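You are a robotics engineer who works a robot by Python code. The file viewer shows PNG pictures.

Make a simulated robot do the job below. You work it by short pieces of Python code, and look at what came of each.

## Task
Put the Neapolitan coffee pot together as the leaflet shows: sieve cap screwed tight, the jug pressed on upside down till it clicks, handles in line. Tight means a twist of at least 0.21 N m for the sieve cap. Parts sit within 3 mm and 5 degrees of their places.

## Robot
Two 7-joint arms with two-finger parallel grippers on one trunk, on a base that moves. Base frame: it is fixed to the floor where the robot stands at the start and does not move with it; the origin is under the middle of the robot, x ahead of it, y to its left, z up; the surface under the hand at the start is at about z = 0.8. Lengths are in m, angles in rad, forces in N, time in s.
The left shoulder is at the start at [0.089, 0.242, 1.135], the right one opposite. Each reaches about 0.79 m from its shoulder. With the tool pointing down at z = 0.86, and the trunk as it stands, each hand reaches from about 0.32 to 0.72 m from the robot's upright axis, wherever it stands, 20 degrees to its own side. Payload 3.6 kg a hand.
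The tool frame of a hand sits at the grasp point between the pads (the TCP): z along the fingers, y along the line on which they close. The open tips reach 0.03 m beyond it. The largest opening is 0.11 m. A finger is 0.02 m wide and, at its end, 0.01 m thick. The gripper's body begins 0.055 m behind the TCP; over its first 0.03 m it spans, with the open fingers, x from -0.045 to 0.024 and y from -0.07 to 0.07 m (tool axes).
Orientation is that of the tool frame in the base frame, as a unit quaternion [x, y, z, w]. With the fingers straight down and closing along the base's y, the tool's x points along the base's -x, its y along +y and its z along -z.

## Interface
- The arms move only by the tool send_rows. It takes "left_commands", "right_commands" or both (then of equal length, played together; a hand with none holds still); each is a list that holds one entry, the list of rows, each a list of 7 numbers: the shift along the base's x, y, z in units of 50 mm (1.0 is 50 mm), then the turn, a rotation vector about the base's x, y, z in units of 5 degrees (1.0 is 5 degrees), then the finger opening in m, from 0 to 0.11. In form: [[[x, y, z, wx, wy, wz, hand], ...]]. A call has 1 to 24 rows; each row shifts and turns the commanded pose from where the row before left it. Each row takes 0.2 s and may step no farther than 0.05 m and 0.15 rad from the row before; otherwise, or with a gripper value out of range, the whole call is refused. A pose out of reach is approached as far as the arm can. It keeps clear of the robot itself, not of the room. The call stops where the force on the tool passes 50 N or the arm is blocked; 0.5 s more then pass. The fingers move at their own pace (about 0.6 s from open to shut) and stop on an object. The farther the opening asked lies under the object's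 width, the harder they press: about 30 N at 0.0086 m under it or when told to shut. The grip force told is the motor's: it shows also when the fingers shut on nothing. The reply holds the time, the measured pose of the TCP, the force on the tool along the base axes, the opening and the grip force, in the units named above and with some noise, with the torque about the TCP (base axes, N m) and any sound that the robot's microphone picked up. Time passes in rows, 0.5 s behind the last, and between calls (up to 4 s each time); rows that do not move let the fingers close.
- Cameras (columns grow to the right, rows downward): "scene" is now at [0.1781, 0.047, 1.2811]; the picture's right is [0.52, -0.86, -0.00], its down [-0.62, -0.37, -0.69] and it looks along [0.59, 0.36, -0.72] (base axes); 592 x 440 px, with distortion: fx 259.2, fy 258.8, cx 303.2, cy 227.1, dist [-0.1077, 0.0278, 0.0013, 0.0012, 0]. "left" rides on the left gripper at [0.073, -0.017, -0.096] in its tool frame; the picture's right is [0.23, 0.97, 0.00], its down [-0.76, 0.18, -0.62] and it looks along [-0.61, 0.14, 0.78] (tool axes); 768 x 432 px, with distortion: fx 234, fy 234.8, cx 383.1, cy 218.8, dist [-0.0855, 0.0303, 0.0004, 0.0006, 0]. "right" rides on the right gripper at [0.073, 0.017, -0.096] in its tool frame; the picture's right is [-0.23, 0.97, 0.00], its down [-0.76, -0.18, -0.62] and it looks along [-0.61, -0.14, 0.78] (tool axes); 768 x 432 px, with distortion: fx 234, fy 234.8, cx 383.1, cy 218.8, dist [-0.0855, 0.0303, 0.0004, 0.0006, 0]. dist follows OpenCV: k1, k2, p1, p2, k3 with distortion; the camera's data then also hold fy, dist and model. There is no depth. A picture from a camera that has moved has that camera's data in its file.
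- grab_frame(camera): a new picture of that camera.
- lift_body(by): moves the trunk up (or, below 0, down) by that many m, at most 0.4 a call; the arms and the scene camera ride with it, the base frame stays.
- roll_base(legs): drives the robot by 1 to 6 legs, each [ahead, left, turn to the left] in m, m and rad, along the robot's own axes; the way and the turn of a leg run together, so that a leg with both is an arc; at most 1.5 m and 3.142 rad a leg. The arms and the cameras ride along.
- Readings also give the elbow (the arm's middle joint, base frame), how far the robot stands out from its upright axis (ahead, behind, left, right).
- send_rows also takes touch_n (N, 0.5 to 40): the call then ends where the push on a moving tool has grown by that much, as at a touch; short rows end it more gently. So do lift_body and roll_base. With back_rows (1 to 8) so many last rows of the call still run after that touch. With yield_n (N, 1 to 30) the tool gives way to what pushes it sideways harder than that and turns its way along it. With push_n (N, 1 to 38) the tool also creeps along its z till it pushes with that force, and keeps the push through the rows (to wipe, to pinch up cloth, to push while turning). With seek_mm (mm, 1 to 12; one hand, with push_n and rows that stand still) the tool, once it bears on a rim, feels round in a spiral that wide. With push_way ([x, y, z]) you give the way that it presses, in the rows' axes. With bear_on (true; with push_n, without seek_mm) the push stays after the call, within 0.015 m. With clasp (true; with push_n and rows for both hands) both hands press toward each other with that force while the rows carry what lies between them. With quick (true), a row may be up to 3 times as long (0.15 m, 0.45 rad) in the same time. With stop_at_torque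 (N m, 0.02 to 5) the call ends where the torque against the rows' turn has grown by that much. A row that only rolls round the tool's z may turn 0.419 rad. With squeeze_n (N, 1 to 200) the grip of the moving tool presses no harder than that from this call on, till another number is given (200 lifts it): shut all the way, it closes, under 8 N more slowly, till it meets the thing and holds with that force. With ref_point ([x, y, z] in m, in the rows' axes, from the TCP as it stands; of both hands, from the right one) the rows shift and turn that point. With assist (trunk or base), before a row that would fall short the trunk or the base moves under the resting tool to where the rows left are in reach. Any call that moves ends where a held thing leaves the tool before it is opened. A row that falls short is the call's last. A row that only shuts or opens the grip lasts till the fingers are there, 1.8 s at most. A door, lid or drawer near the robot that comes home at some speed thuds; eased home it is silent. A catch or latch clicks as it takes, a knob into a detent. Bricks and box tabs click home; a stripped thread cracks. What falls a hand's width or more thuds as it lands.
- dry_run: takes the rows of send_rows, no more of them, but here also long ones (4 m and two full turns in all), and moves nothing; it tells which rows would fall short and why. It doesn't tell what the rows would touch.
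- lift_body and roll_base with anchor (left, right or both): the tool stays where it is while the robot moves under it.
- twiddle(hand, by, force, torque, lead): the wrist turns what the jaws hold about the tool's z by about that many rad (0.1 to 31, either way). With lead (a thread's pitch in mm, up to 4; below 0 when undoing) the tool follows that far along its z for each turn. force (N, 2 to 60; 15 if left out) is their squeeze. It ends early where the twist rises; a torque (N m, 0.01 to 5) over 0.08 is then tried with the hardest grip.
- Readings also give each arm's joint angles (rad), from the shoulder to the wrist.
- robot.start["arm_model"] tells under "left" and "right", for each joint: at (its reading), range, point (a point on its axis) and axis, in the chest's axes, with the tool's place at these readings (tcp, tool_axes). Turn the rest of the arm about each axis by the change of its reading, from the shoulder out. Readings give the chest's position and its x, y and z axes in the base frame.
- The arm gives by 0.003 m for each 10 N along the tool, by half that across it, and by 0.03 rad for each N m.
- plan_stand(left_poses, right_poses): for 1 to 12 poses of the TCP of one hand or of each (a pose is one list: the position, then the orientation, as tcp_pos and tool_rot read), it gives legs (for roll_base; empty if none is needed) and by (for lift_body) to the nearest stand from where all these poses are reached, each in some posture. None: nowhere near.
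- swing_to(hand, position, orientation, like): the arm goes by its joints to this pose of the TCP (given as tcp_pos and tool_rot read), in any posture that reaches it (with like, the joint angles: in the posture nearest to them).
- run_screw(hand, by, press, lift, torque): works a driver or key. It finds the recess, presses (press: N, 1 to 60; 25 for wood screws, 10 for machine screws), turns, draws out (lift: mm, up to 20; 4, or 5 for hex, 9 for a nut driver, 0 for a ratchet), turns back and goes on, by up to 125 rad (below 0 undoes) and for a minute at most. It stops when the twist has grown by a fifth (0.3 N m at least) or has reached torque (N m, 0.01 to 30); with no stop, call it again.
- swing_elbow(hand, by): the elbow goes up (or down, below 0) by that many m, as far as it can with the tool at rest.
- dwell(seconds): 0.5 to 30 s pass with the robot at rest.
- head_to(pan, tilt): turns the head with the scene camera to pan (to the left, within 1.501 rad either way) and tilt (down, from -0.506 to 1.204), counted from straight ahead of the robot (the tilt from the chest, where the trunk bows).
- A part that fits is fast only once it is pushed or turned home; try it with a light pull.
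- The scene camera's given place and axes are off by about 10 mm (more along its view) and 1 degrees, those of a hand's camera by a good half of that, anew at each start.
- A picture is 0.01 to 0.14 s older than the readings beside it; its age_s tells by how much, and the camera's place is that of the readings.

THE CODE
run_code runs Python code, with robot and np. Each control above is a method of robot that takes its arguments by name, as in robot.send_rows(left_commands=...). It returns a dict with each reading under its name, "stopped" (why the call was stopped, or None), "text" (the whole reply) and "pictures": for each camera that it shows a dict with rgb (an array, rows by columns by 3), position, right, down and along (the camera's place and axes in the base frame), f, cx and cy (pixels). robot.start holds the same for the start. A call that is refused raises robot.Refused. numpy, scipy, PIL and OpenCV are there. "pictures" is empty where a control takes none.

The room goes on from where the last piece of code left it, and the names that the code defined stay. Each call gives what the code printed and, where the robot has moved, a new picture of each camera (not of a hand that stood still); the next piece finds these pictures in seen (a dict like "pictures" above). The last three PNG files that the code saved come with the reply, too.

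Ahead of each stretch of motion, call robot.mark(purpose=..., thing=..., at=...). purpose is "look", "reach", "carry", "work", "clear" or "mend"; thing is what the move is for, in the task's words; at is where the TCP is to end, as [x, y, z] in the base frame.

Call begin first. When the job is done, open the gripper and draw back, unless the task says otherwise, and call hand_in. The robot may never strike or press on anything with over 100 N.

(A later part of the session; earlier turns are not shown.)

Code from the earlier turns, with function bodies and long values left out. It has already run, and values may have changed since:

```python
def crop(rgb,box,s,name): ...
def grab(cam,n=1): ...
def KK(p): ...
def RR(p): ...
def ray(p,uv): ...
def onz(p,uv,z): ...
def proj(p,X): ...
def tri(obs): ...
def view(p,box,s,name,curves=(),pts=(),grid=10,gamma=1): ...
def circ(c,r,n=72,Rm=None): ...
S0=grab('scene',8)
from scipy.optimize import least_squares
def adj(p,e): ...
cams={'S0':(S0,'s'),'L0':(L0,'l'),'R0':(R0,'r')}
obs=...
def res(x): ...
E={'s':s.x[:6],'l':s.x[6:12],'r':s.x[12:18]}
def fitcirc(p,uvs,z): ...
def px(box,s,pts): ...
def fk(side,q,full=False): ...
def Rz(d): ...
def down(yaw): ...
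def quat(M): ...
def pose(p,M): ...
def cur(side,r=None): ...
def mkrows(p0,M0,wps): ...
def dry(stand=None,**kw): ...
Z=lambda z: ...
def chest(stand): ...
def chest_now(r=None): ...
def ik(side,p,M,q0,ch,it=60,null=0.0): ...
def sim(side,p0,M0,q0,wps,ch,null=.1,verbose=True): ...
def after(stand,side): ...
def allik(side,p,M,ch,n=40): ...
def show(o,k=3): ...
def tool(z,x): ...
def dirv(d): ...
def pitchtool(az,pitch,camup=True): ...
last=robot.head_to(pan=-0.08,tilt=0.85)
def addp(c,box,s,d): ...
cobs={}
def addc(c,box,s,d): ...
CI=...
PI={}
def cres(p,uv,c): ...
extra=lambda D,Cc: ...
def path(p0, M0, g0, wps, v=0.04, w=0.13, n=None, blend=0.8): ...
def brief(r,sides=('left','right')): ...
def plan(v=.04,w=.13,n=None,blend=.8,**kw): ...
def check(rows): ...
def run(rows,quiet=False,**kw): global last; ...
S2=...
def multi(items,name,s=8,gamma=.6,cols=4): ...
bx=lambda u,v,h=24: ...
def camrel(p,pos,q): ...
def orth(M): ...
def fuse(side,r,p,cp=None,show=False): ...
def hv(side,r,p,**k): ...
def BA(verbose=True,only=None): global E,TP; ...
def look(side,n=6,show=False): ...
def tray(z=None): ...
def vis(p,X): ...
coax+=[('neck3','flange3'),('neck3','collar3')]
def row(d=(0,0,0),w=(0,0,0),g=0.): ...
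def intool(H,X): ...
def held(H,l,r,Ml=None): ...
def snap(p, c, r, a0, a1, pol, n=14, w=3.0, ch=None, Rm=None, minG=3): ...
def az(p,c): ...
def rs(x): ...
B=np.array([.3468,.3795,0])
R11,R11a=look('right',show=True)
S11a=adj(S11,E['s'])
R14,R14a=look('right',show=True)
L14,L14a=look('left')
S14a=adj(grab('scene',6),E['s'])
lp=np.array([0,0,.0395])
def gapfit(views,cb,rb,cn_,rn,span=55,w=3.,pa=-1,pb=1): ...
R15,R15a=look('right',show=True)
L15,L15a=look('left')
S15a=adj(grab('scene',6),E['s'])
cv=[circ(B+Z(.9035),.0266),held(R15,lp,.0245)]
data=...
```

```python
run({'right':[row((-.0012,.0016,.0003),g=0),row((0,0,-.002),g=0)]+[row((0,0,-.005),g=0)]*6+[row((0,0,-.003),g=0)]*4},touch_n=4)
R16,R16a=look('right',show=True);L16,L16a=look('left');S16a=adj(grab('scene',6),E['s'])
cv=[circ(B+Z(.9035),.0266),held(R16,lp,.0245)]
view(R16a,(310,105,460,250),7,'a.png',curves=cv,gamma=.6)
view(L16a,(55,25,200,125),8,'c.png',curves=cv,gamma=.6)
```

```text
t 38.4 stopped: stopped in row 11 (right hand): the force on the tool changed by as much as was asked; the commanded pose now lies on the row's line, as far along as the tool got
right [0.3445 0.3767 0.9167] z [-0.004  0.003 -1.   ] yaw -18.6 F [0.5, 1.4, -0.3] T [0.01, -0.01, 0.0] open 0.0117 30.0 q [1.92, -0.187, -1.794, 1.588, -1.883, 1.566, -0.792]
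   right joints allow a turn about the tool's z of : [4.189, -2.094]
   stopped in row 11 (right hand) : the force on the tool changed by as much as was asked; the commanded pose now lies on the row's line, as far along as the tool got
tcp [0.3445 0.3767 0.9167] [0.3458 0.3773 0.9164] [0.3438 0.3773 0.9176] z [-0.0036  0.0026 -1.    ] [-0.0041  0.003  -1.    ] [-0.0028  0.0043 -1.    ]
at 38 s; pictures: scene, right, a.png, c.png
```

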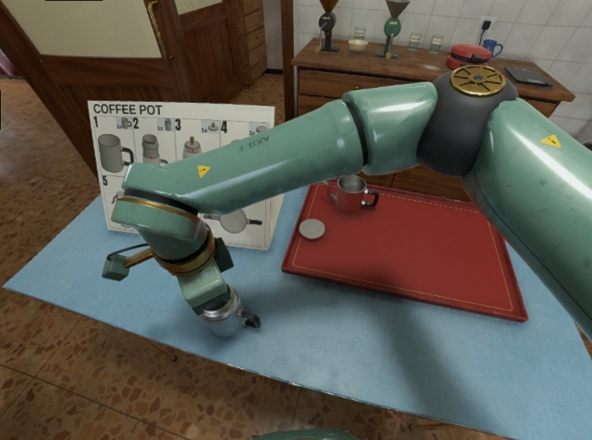

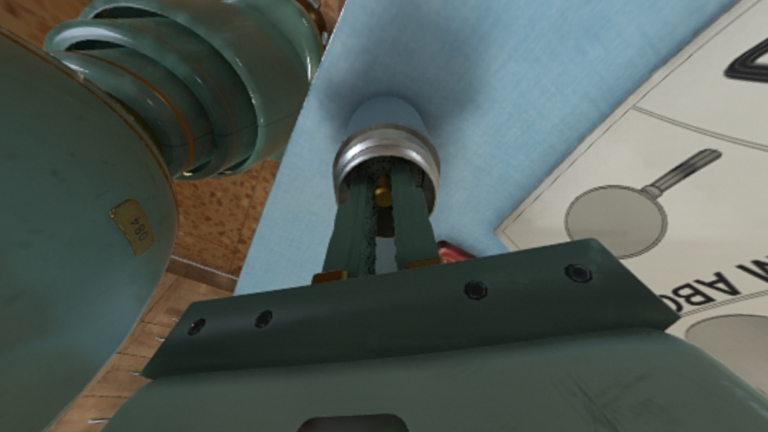

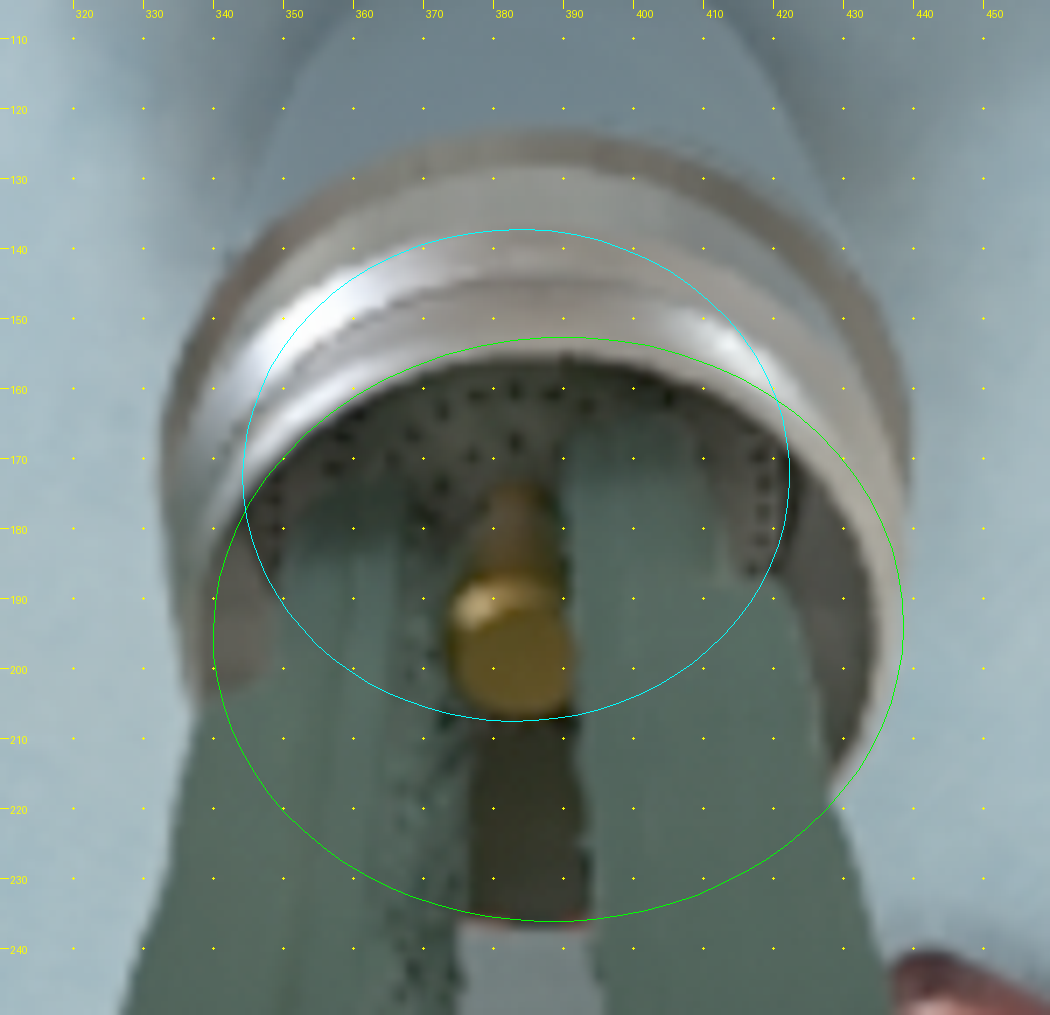

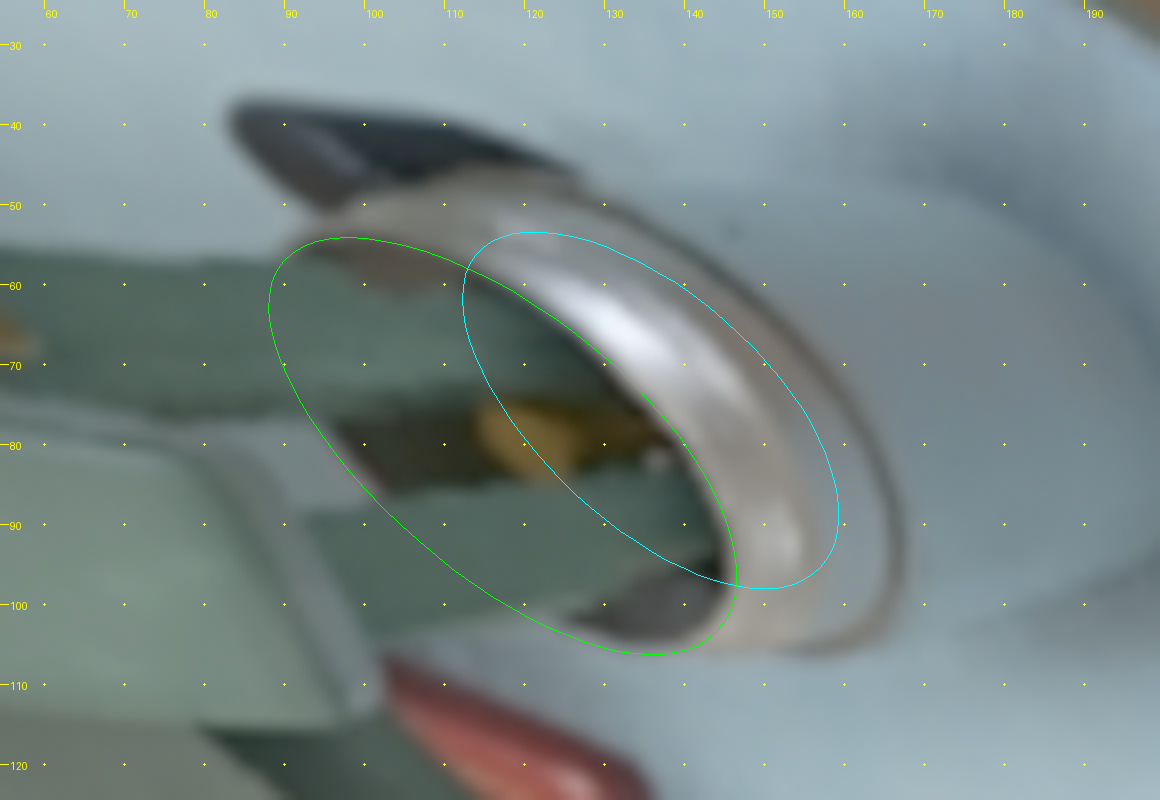

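```python
def fitneck(views,c0,r=.0258,w=2.5,pol=0,a=(0,345),n=24):
    D=[(p,snap(p,c0,r,*a,pol,n=n,w=w)) for p in views]
    s=least_squares(lambda x:np.concatenate([cres(p,u,x)/.4 for p,u in D]+[[(x[2]-c0[2])/.0005,(x[3]-r)/.0005]]),np.r_[c0,r],loss='cauchy',x_scale=.001);return s.x
u=px((310,105),7,[(530,357),(400,378),(300,432),(215,545),(680,382),(790,455),(860,560),(878,660),(840,775),(520,928)])
print(fitcirc(R16a,u,.9035))
print('handle',onz(S11a,px((180,265),12,[(718,575),(780,592),(880,620)]),.8635)-B)
view(S16a,(195,280,275,345),12,'a.png',gamma=.6)
LT=tri([(adj(S0,E['s']),np.array((244.3,93.2))),(adj(S2,E['s']),np.array((275.3,106)))]);print('leaf top right',LT)
def jpath(side,q0,q1,n=10):
    cp,ca=chest_now()
    for s in np.linspace(0,1,n+1):
        P,O,pts,ax=fk(side,np.array(q0)+s*(np.array(q1)-q0),True);print(np.round(cp+ca@P,3),np.round((ca@O)[:,2],2),'wrist',np.round(cp+ca@pts[5],2),'elbow',np.round(cp+ca@pts[3],2))
ch=chest_now();qL=last['left_joint angles']
for p,yw,q0 in(([.42,.40,1.08],95,[2.1,.3,-1.9,1.9,2.2,-1.6,2.4]),):
    q,e,el=ik('left',p,down(yw),q0,ch);print(q,e);jpath('left',qL,q)
    C=np.r_[CI['cap'][:2],0]
    sim('left',np.array(p),down(yw),q,[(C+Z(.9),down(112)),(C+Z(.841),down(112)),(C+Z(.95),down(112)),(B+Z(.95),down(85)),(B+Z(.93),down(85))],ch)
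```

```text
(array([0.3468, 0.3773, 0.9035]), np.float64(0.026449489845461922), np.float64(0.0001892716080176223))
handle [[ 0.0134 -0.0369  0.8635]
 [ 0.0173 -0.0453  0.8635]
 [ 0.0235 -0.0588  0.8635]]
leaf top right (array([0.6498, 0.5133, 1.0581]), [array([0.3, 0. ]), array([-0.3, -0. ])])
[ 2.4078  0.466  -1.9022  1.8611  2.6285 -1.6925  2.6809] 2.3461302971898113e-05
[0.089 0.585 1.142] [-0.  0. -1.] wrist [0.09 0.59 1.33] elbow [-0.13  0.4   1.35]
[0.084 0.592 1.111] [ 0.19 -0.09 -0.98] wrist [0.05 0.61 1.3 ] elbow [-0.17  0.42  1.29]
[0.104 0.593 1.08 ] [ 0.34 -0.19 -0.92] wrist [0.04 0.63 1.25] elbow [-0.18  0.44  1.24]
[0.144 0.587 1.055] [ 0.43 -0.3  -0.85] wrist [0.06 0.64 1.22] elbow [-0.17  0.48  1.18]
[0.197 0.573 1.042] [ 0.46 -0.4  -0.79] wrist [0.11 0.65 1.19] elbow [-0.14  0.51  1.15]
[0.255 0.548 1.042] [ 0.43 -0.48 -0.76] wrist [0.17 0.64 1.19] elbow [-0.09  0.54  1.13]
[0.308 0.515 1.049] [ 0.36 -0.52 -0.77] wrist [0.24 0.61 1.2 ] elbow [-0.04  0.57  1.13]
[0.352 0.477 1.059] [ 0.26 -0.5  -0.82] wrist [0.3  0.57 1.22] elbow [0.02 0.58 1.15]
[0.385 0.441 1.068] [ 0.16 -0.41 -0.9 ] wrist [0.36 0.52 1.24] elbow [0.08 0.58 1.2 ]
[0.407 0.413 1.074] [ 0.07 -0.24 -0.97] wrist [0.39 0.46 1.26] elbow [0.12 0.56 1.25]
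[0.42 0.4  1.08] [ 0.  0. -1.] wrist [0.42 0.4  1.27] elbow [0.16 0.52 1.3 ]
[0.613 0.385 0.9  ] q [ 1.81 -0.13 -1.86  0.89  2.29 -1.64  2.7 ] err 0.000 0.000 elbow [0.33 0.43 1.14]
[0.613 0.385 0.841] q [ 1.66 -0.15 -1.81  0.81  2.12 -1.59  2.65] err 0.000 0.000 elbow [0.33 0.42 1.1 ]
[0.613 0.385 0.95 ] q [ 1.82 -0.11 -1.65  0.91  2.25 -1.86  2.81] err 0.000 0.000 elbow [0.33 0.43 1.15]
[0.347 0.38  0.95 ] q [ 2.    0.66 -1.8   2.27  2.16 -1.66  2.82] err 0.000 0.000 elbow [0.13 0.57 1.19]
[0.347 0.38  0.93 ] q [ 1.96  0.66 -1.83  2.27  2.09 -1.63  2.82] err 0.000 0.000 elbow [0.14 0.57 1.18]
at 38 s; pictures: a.png
```

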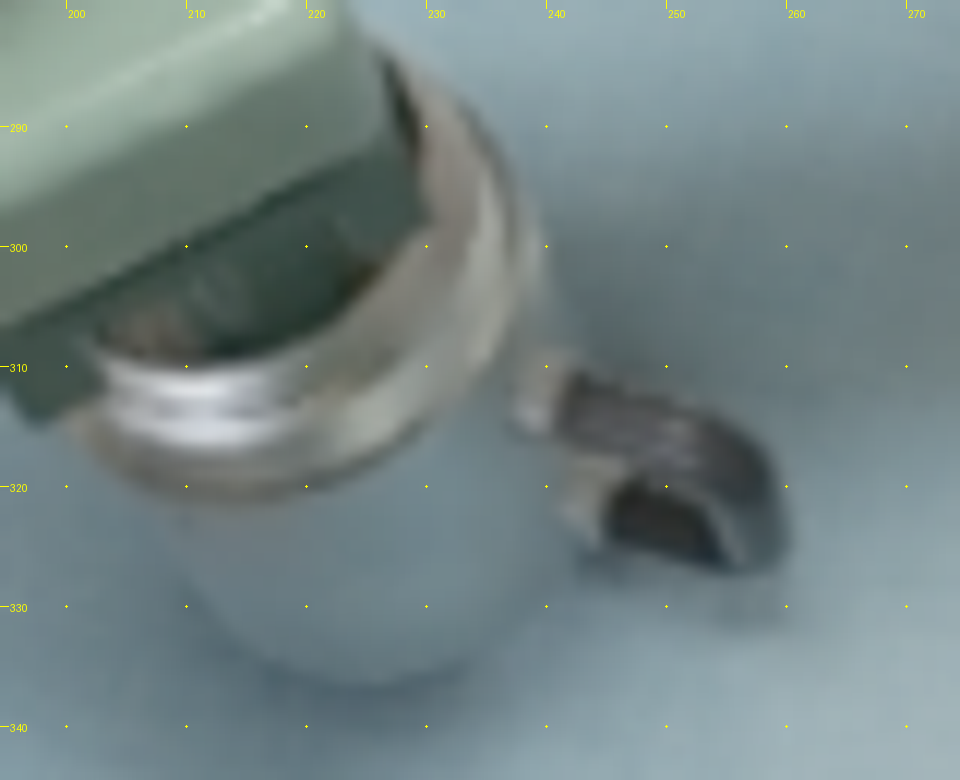

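```python
B=np.array([.3463,.378,0]);J=np.r_[CI['jug'][:2],0]
p0,M0=cur('right')
def holdwps(a,pit):
    M=pitchtool(a,pit);pg=B+Z(.882)-M[:,2]*.022
    return [(p0+Z(.04),M0,.019),(pg-M[:,2]*.02+Z(.04),M,.09),(pg-M[:,2]*.012+Z(.008),M,.09)],pg,M
for a,pit in((113,5),(102,5),(124,5)):
    wps,pg,M=holdwps(a,pit);print(a,pit)
    back=[(pg,M,.09),(pg-M[:,2]*.05+Z(.02),M,.09),(np.array([.6,.25,1.0]),down(-45),.09),(J+Z(.95),down(-30),.09),(J+Z(.87),down(-30),.09)]
    sim('right',p0,M0,last['right_joint angles'],wps+back,chest_now())
    dry(right=wps+back)
```

```text
113 5
[0.344 0.377 0.957] q [ 2.   -0.18 -1.74  1.59 -1.82  1.62 -0.84] err 0.000 0.000 elbow [0.55 0.18 1.2 ]
[0.363 0.339 0.926] q [ 0.53  0.44 -1.07  2.22 -2.83  0.53 -0.04] err 0.000 0.000 elbow [ 0.54 -0.09  0.86]
[0.36  0.347 0.893] q [ 0.47  0.41 -1.07  2.12 -2.72  0.44 -0.19] err 0.000 0.000 elbow [ 0.52 -0.1   0.85]
[0.355 0.358 0.884] q [ 0.45  0.37 -1.06  2.07 -2.67  0.42 -0.26] err 0.000 0.000 elbow [ 0.51 -0.09  0.85]
[0.374 0.312 0.908] q [ 0.37  0.5  -0.96  2.25 -2.6   0.5  -0.33] err 0.000 0.000 elbow [ 0.52 -0.13  0.86]
[0.6  0.25 1.  ] q [ 1.89  0.64 -1.54  1.89 -2.11  2.   -1.02] err 0.000 0.000 elbow [ 0.69 -0.02  1.17]
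[0.744 0.368 0.95 ] q [ 1.86  0.22 -1.8   0.8  -1.91  1.79 -1.87] err 0.000 0.000 elbow [0.64 0.1  1.16]
[0.744 0.368 0.87 ] q [ 1.72  0.19 -1.81  0.75 -1.91  1.64 -1.82] err 0.000 0.000 elbow [0.64 0.1  1.11]
every row is in reach
102 5
[0.344 0.377 0.957] q [ 2.   -0.18 -1.74  1.59 -1.82  1.62 -0.84] err 0.000 0.000 elbow [0.55 0.18 1.2 ]
[0.355 0.337 0.926] q [-0.17 -0.16 -0.58  2.28 -2.79  1.   -1.12] err 0.022 0.000 elbow [ 0.28 -0.09  0.84]
[0.353 0.345 0.893] q [-0.14 -0.1  -0.6   2.17 -2.67  0.84 -1.11] err 0.000 0.000 elbow [ 0.3  -0.1   0.83]
[0.351 0.357 0.884] q [-0.11 -0.11 -0.61  2.11 -2.65  0.8  -1.11] err 0.000 0.000 elbow [ 0.3  -0.1   0.83]
[0.361 0.308 0.908] q [-0.18  0.01 -0.59  2.32 -2.68  0.86 -1.03] err 0.000 0.000 elbow [ 0.31 -0.14  0.84]
[0.6  0.25 1.  ] q [ 1.85  0.64 -1.5   1.89 -2.15  2.05 -1.04] err 0.006 0.000 elbow [ 0.69 -0.02  1.16]
[0.744 0.368 0.95 ] q [ 1.86  0.22 -1.78  0.8  -1.94  1.8  -1.87] err 0.000 0.000 elbow [0.64 0.1  1.16]
[0.744 0.368 0.87 ] q [ 1.72  0.19 -1.8   0.75 -1.92  1.64 -1.82] err 0.000 0.000 elbow [0.64 0.1  1.11]
right hand would fall short: row 6, 7, 8 (row 6: joint 3 at its end (1 is at the shoulder); short by 0.109 m and 0.646 rad; another posture of the arm reaches the last pose; with assist the robot looks for a place from which the rows are in reach)
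124 5
[0.344 0.377 0.957] q [ 2.   -0.18 -1.74  1.59 -1.82  1.62 -0.84] err 0.000 0.000 elbow [0.55 0.18 1.2 ]
[0.37  0.343 0.926] q [ 0.87  0.56 -1.31  2.13 -2.35  0.27 -0.13] err 0.000 0.000 elbow [ 0.62 -0.07  0.92]
[0.365 0.35  0.893] q [ 0.85  0.53 -1.37  2.03 -2.23  0.18 -0.25] err 0.000 0.000 elbow [ 0.61 -0.06  0.91]
[0.359 0.36  0.884] q [ 0.84  0.49 -1.37  1.98 -2.2   0.17 -0.3 ] err 0.000 0.000 elbow [ 0.6  -0.05  0.91]
[0.386 0.319 0.908] q [ 0.85  0.66 -1.34  2.14 -2.08  0.17 -0.36] err 0.000 0.000 elbow [ 0.62 -0.1   0.93]
[0.6  0.25 1.  ] q [ 2.01  0.63 -1.69  1.89 -1.97  1.86 -0.96] err 0.000 0.000 elbow [ 0.69 -0.03  1.2 ]
[0.744 0.368 0.95 ] q [ 1.89  0.21 -1.86  0.8  -1.85  1.76 -1.86] err 0.000 0.000 elbow [0.64 0.1  1.16]
[0.744 0.368 0.87 ] q [ 1.74  0.19 -1.86  0.75 -1.86  1.62 -1.81] err 0.000 0.000 elbow [0.64 0.1  1.12]
every row is in reach
at 38 s; pictures: scene
```

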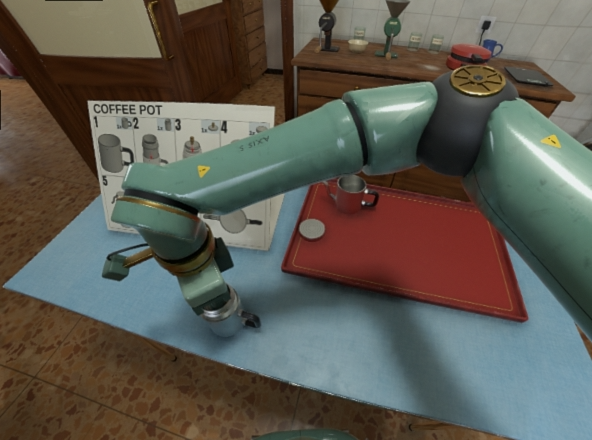

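```python
ch=chest_now()
def family(side,p,M,ch,n=60):
    o=allik(side,p,M,ch,n);o=[a for a in o if a[0]>.12 and a[1][1]<1.5];o.sort(key=lambda a:(np.sign(a[1][5]),a[2][2]))
    k=None
    for m,q,el in o:
        if k is None or np.linalg.norm(el-k)>.04:print('  %.2f'%m,np.round(q,2),np.round(el,2));k=el
for a in(-80,-65,-50):
    M=pitchtool(a,4);pg=B+Z(.882)-M[:,2]*.02;print(a,pg-M[:,2]*.19);family('left',pg,M,ch)
```

```text
-80 [0.3099 0.5843 0.8966]
  0.13 [ 1.57  0.82 -2.09  1.57 -2.73 -1.56  1.37] [0.08 0.58 1.08]
  0.19 [ 1.74  0.72 -2.38  1.57 -2.53 -1.57  1.2 ] [0.11 0.58 1.11]
  0.46 [ 0.51  0.44 -0.29  1.57 -2.    2.4  -2.32] [0.06 0.44 0.87]
  0.76 [ 0.64  0.66 -0.63  1.57 -1.55  2.04 -2.24] [0.04 0.49 0.91]
  0.71 [ 0.84  0.8  -0.98  1.57 -1.23  1.82 -2.29] [0.03 0.53 0.96]
  0.63 [ 1.05  0.86 -1.31  1.57 -1.    1.7  -2.38] [0.04 0.55 0.99]
  0.45 [ 1.38  0.87 -1.8   1.57 -0.7   1.59 -2.55] [0.06 0.57 1.04]
  0.30 [ 1.58  0.81 -2.1   1.57 -0.5   1.56 -2.7 ] [0.08 0.58 1.08]
-65 [0.2578 0.5679 0.8966]
  0.13 [ 0.31  0.3   0.    1.76  2.74 -2.32  2.71] [0.04 0.38 0.84]
  0.14 [ 1.59  0.96 -2.14  1.76 -2.72 -1.24  1.16] [0.04 0.58 1.08]
  0.58 [ 0.31  0.32 -0.02  1.76 -2.07  2.28 -2.13] [0.04 0.38 0.84]
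  0.76 [ 0.33  0.51 -0.2   1.76 -1.75  1.98 -2.03] [0.01 0.42 0.87]
  0.76 [ 0.42  0.72 -0.46  1.76 -1.43  1.71 -2.03] [-0.01  0.47  0.9 ]
  0.76 [ 0.57  0.87 -0.73  1.75 -1.17  1.52 -2.09] [-0.02  0.5   0.94]
  0.66 [ 1.08  1.03 -1.46  1.75 -0.68  1.29 -2.34] [-0.    0.56  1.02]
  0.22 [ 1.7   0.91 -2.32  1.75 -0.15  1.26 -2.78] [0.05 0.58 1.1 ]
-50 [0.2116 0.5385 0.8966]
  0.24 [ 1.59  1.09 -2.21  1.94 -2.62 -0.95  0.88] [-0.    0.57  1.09]
  0.58 [ 0.14  0.2   0.16  1.94 -2.11  2.12 -1.97] [0.02 0.33 0.83]
  0.58 [ 0.13  0.36  0.04  1.94 -1.87  1.87 -1.88] [-0.01  0.36  0.84]
  0.58 [ 0.19  0.76 -0.31  1.94 -1.35  1.36 -1.86] [-0.06  0.44  0.9 ]
  0.58 [ 0.35  0.97 -0.61  1.94 -1.02  1.13 -1.98] [-0.07  0.49  0.95]
  0.58 [ 0.53  1.07 -0.88  1.94 -0.8   1.03 -2.1 ] [-0.06  0.51  0.98]
  0.58 [ 0.88  1.15 -1.32  1.94 -0.51  0.94 -2.3 ] [-0.05  0.54  1.02]
  0.46 [ 1.29  1.15 -1.82  1.94 -0.22  0.92 -2.54] [-0.03  0.56  1.06]
at 38 s; pictures: none, as the robot has not moved
```

```python
robot.mark(purpose='clear',thing='filter plate in the insert',at=[.345,.377,.96])
run({'right':[row(g=.0185),row((0,0,.012),g=.0185),row((0,0,.028),g=.0185)]})
C=np.r_[CI['cap'][:2],0]
rows=plan(right=[(np.array([.42,.35,.98]),down(-90),.04),(np.array([.54,.35,.96]),down(-165),.074),(C+Z(.885),down(-230),.074)],w=.25,blend=.8)
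if check(rows):
    robot.mark(purpose='reach',thing='sieve cap',at=[float(C[0]),float(C[1]),.84])
    run(rows,quick=True)
R17,R17a=look('right',show=True);L17,L17a=look('left');S17=grab('scene',6);S17a=adj(S17,E['s'])
view(R17a,(300,80,470,220),7,'a.png',curves=[circ(CI['cap'][:3],CI['cap'][3]),circ(C+Z(.8056),CI['cap'][3]),vis(R17a,tray()[:40])],gamma=.8)
cv=[circ(B+Z(.9035),.0266),circ(B+Z(.8775),.0335),circ(B+Z(.9),.006)]
view(S17a,(180,265,275,345),12,'b.png',curves=cv,gamma=.8)
view(L17a,(70,25,215,125),8,'c.png',curves=cv,gamma=.8)
```

```text
t 39.6 stopped: None
right [0.3461 0.3771 0.957 ] z [-0.005  0.005 -1.   ] yaw -18.6 F [0.4, 0.3, -0.4] T [-0.01, 0.01, 0.0] open 0.0183 0.1 q [1.998, -0.173, -1.737, 1.588, -1.827, 1.627, -0.838]
   right joints allow a turn about the tool's z of : [4.363, -2.094]
16 rows: every row is in reach
t 43.4 stopped: None
right [0.6141 0.3856 0.8829] z [-0.004 -0.    -1.   ] yaw -230.3 F [1.2, 0.7, 0.7] T [0.0, 0.01, 0.01] open 0.0727 0.0 q [1.662, 0.213, -1.602, 1.227, -2.206, 1.792, 2.084]
   right joints allow a turn about the tool's z of : [1.222, -5.061]
tcp [0.6141 0.3856 0.8829] [0.6156 0.3872 0.8832] [0.6129 0.3862 0.8851] z [-0.0045 -0.0001 -1.    ] [-0.0032 -0.0018 -1.    ] [-0.0027  0.0006 -1.    ]
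at 43 s; pictures: scene, right, a.png, b.png, c.png
```

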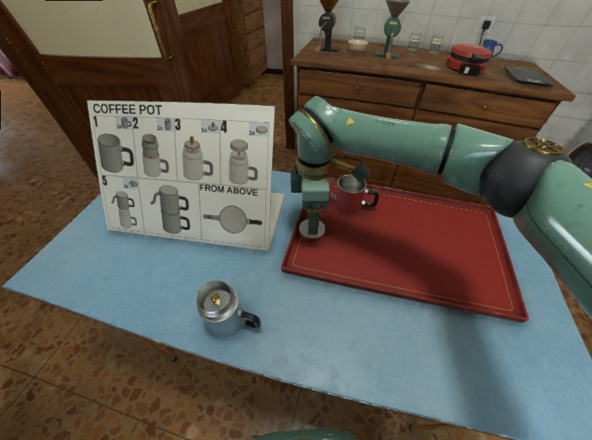

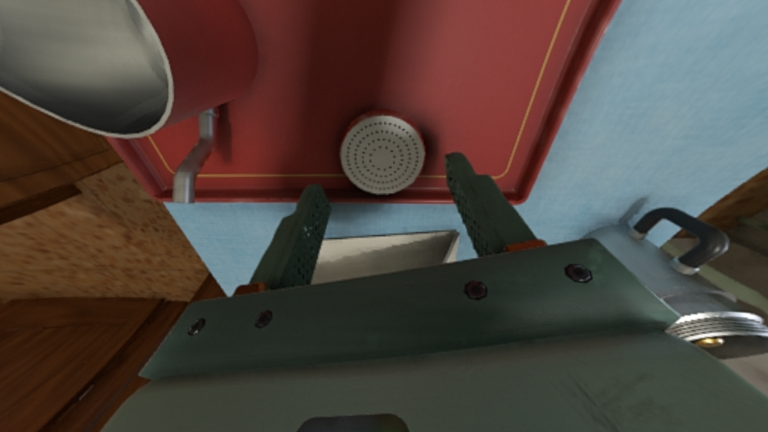

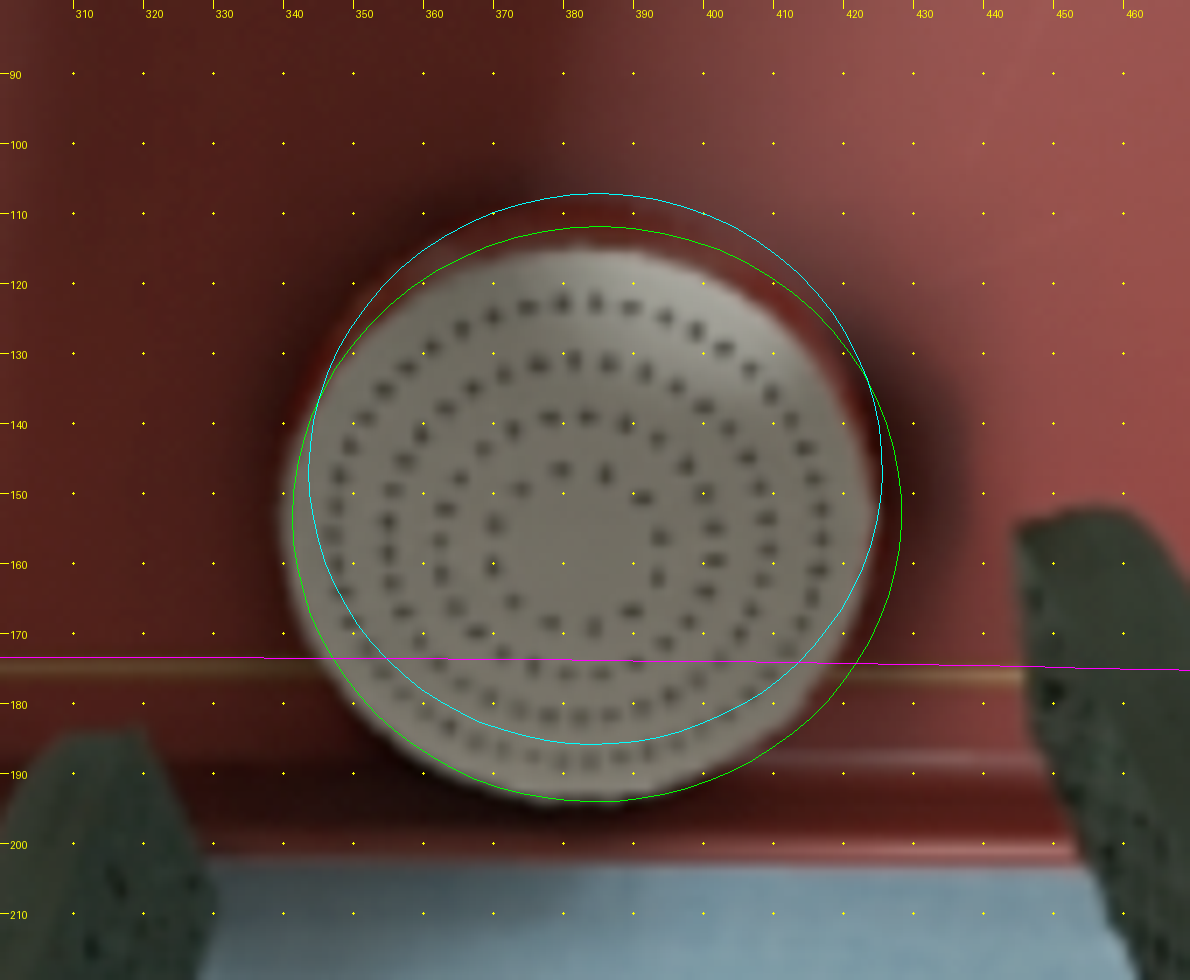

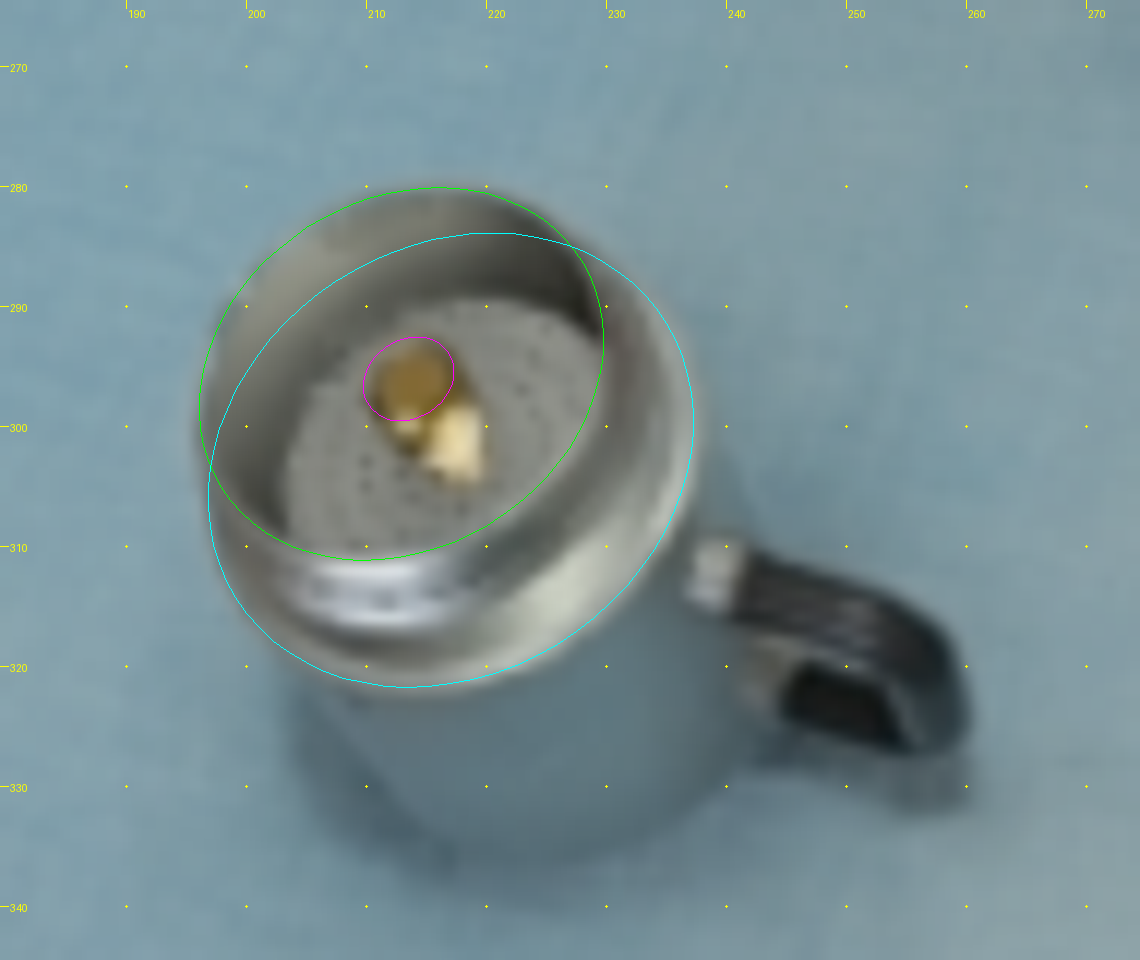

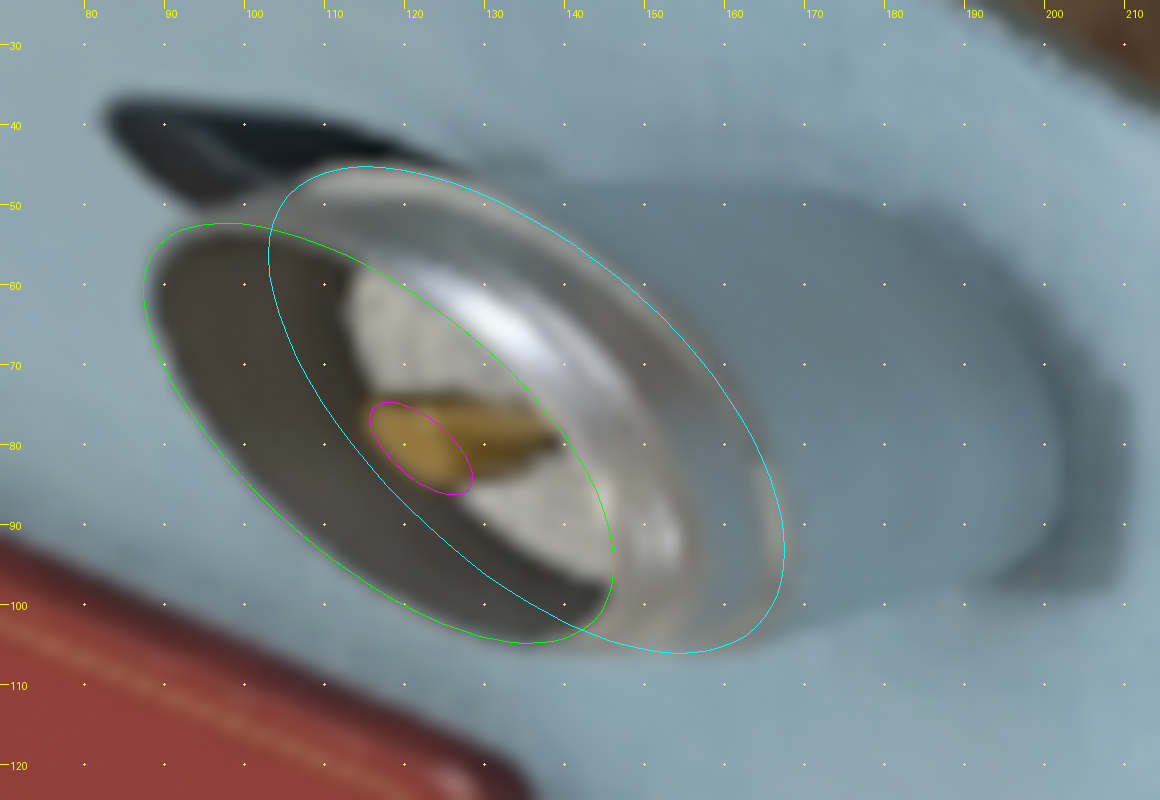

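```python
cams['R17']=(R17,'r');cams['R11']=(R11,'r')
cobs['cap']['R17']=snap(R17a,CI['cap'][:3]+np.array([.001,.002,0]),.0303,0,345,-1,n=24,w=4,ch=[0,.5,.5])
cobs['jug']['R11']=(snap(R11a,CI['jug'][:3],.033,150,410,1,n=14,w=6,minG=0)[:14]+0)
cobs['jug'].pop('R11')
CI['jugo']=CI['jug']+np.array([0,0,0,.001])
cobs['jugo']={'R11':snap(R11a,CI['jug'][:3],.0342,150,410,-1,n=20,w=3,ch=[0,.5,.5]),'R17':snap(R17a,CI['jug'][:3],.0342,60,230,-1,n=16,w=4,ch=[0,.5,.5])}
coax.append(('jug','jugo'));extra=lambda D,Cc:[(Cc['jug'][2]-Cc['jugo'][2])/.0003]
addp('R11',(320,90),8,{'knob':(492,618)})
view(R17a,(590,190,768,370),7,'a.png',curves=[circ(B+Z(.9035),.0266),circ(B+Z(.8775),.034),circ(B+Z(.802),.034)],gamma=.7)
view(R17a,(0,0,290,220),5,'b.png',curves=[circ(CI['jug'][:3],.0342)],pts=cobs['jugo']['R17'],gamma=.7,grid=20)
view(R17a,(470,140,550,220),10,'c.png',pts=proj(R17a,PI['g1']),gamma=.7)
```

```text
at 43 s; pictures: a.png, b.png, c.png
```

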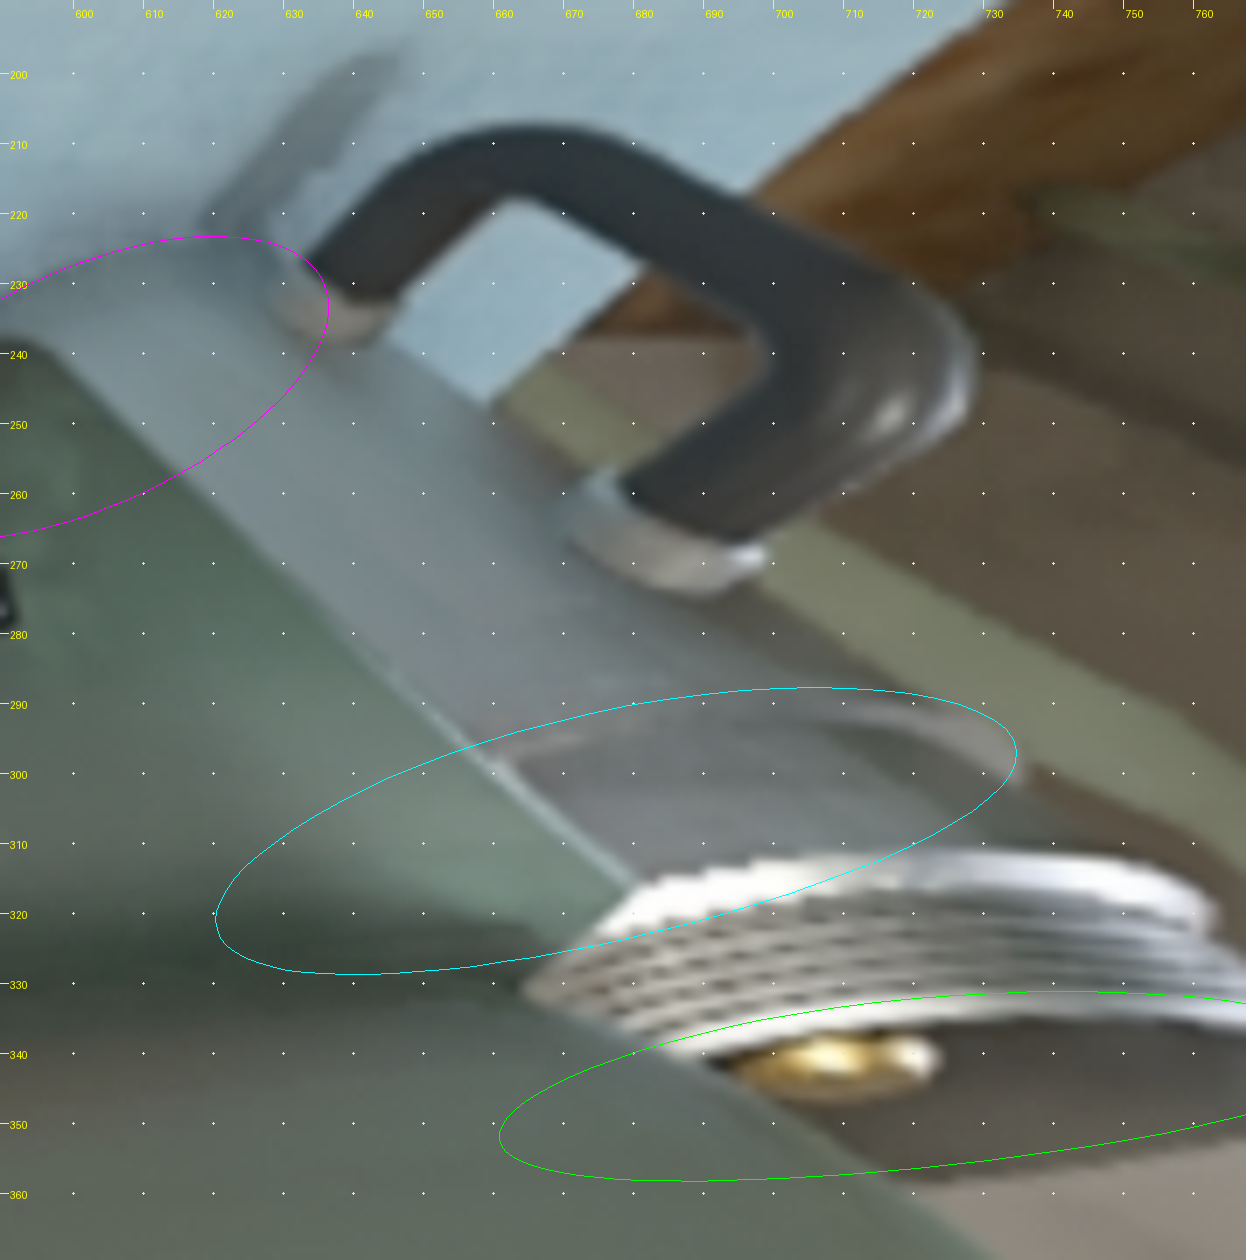

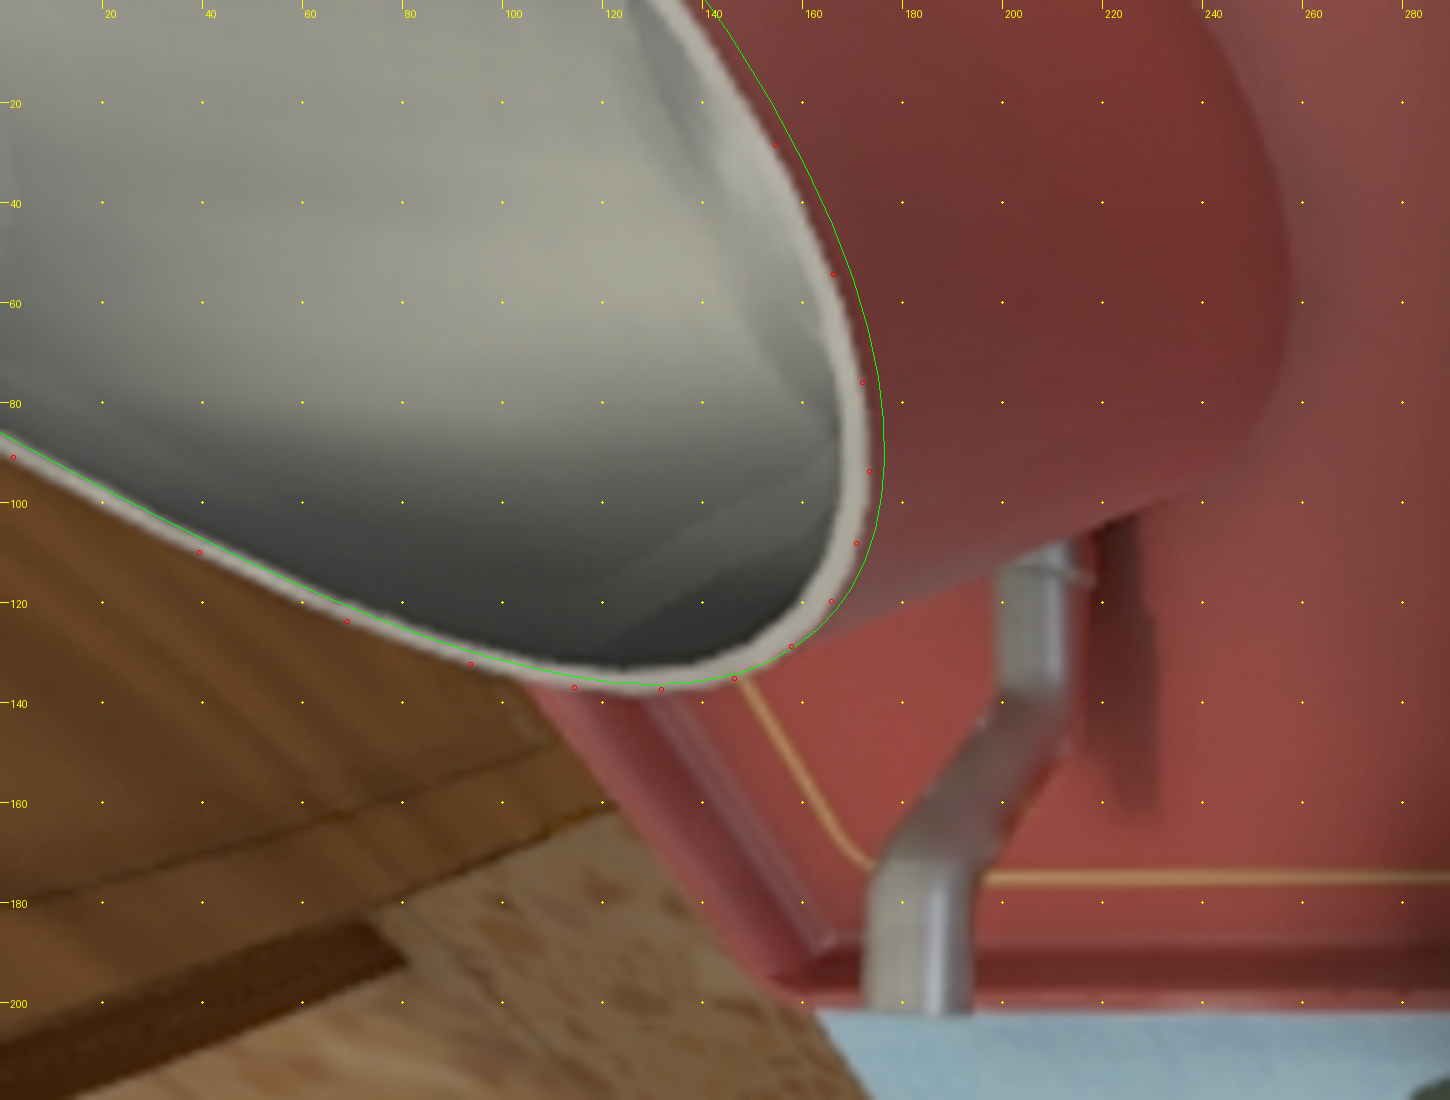

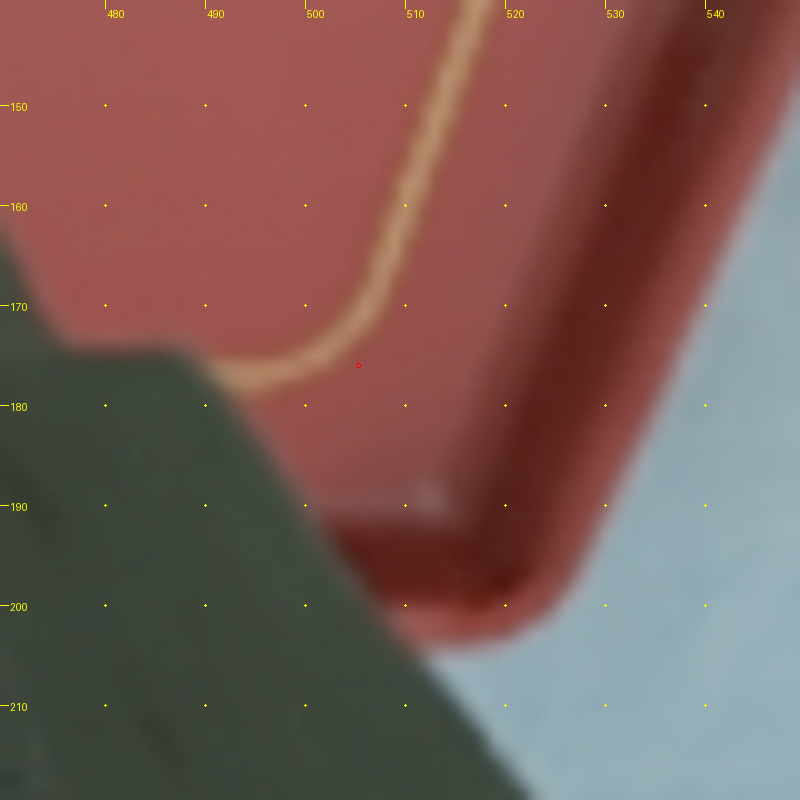

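```python
obs['g1']['R17']=(503.8,177);obs['g2']['R17']=(172,175)
BA(only=['cap','jug','jugo','g1','plate','knob','boiler','spout','mount'])
C=np.r_[CI['cap'][:2],0]
M=pitchtool(-55,3);pg=B+Z(.8815)-M[:,2]*.02;MH=M;pre=pg-M[:,2]*.075+Z(.03)
q,e,el=ik('left',pre,M,[.6,1.15,-.9,1.9,-.85,1.15,-2.2],chest_now());print(q,e,el);qpre=q
jpath('left',last['left_joint angles'],q)
```

```text
res jug L1 [ 1.  -0.3 -1.1  0.1  1.3  0.6 -0.2 -0.2  0.3  0.8]
cost 86.66875375154015 645 [ 0.0231  0.0251  0.0457 -0.0636  0.0095  0.0005]
s [-0.0063 -0.0002 -0.004  -0.0159 -0.0023 -0.0189] [0.0014 0.0012 0.0014 0.0022 0.0022 0.0018]
l [ 0.0024 -0.0006  0.0122 -0.0062  0.001  -0.0004] [0.0002 0.0003 0.0007 0.002  0.0015 0.0014]
r [ 0.0001  0.0013  0.0058  0.0038 -0.0051  0.0123] [0.0002 0.0003 0.0008 0.0017 0.0014 0.0013]
g1 [0.5133 0.3607 0.8055] [0.0007 0.0006 0.001 ]
spout [0.7125 0.4317 0.8738] [0.0018 0.0012 0.0018]
knob [0.6928 0.2448 0.8362] [0.001  0.0006 0.0017]
mount [0.7533 0.3316 0.8697] [0.003  0.001  0.0025]
boiler [0.3485 0.3768 0.8742 0.0332] [0.0006 0.0006 0.001  0.0001]
cap [0.6136 0.3858 0.8176 0.0302] [0.0007 0.0006 0.001  0.0001]
jug [0.7447 0.368  0.8788 0.033 ] [0.0013 0.0007 0.0013 0.0003]
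plate [0.6928 0.2449 0.8117 0.0255] [0.0011 0.0006 0.0014 0.0003]
jugo [0.7447 0.368  0.8789 0.0346] [0.0013 0.0007 0.0013 0.0003]
{'R17': array([ 0.0011, -0.0002, -0.0004,  0.0004,  0.0007, -0.0001]), 'R11': array([ 0.0002,  0.0001,  0.0005,  0.    , -0.0002,  0.0003])}
[ 0.6216  1.2003 -0.8606  1.8127 -0.7683  1.3837 -2.2555] 4.555025865804739e-05 [-0.0782  0.5288  1.0204]
[0.09  0.585 1.142] [-0. -0. -1.] wrist [0.09 0.59 1.33] elbow [-0.13  0.4   1.35]
[0.102 0.651 1.115] [ 0.12  0.22 -0.97] wrist [0.08 0.61 1.3 ] elbow [-0.14  0.42  1.32]
[0.121 0.711 1.097] [ 0.26  0.42 -0.87] wrist [0.07 0.63 1.26] elbow [-0.15  0.44  1.29]
[0.149 0.755 1.086] [ 0.41  0.57 -0.71] wrist [0.07 0.65 1.22] elbow [-0.15  0.47  1.26]
[0.185 0.777 1.079] [ 0.59  0.62 -0.52] wrist [0.07 0.66 1.18] elbow [-0.15  0.48  1.23]
[0.227 0.772 1.071] [ 0.76  0.56 -0.33] wrist [0.08 0.67 1.13] elbow [-0.15  0.5   1.19]
[0.268 0.737 1.057] [ 0.91  0.37 -0.16] wrist [0.09 0.67 1.09] elbow [-0.14  0.51  1.16]
[0.301 0.679 1.034] [ 0.99  0.09 -0.05] wrist [0.11 0.66 1.04] elbow [-0.13  0.52  1.12]
[0.317 0.605 1.001] [ 0.97 -0.24 -0.  ] wrist [0.13 0.65 1.  ] elbow [-0.12  0.53  1.09]
[0.313 0.527 0.961] [ 0.83 -0.56 -0.01] wrist [0.16 0.63 0.96] elbow [-0.1   0.53  1.05]
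[0.292 0.456 0.916] [ 0.57 -0.82 -0.05] wrist [0.18 0.61 0.93] elbow [-0.08  0.53  1.02]
at 43 s; pictures: none, as the robot has not moved
```

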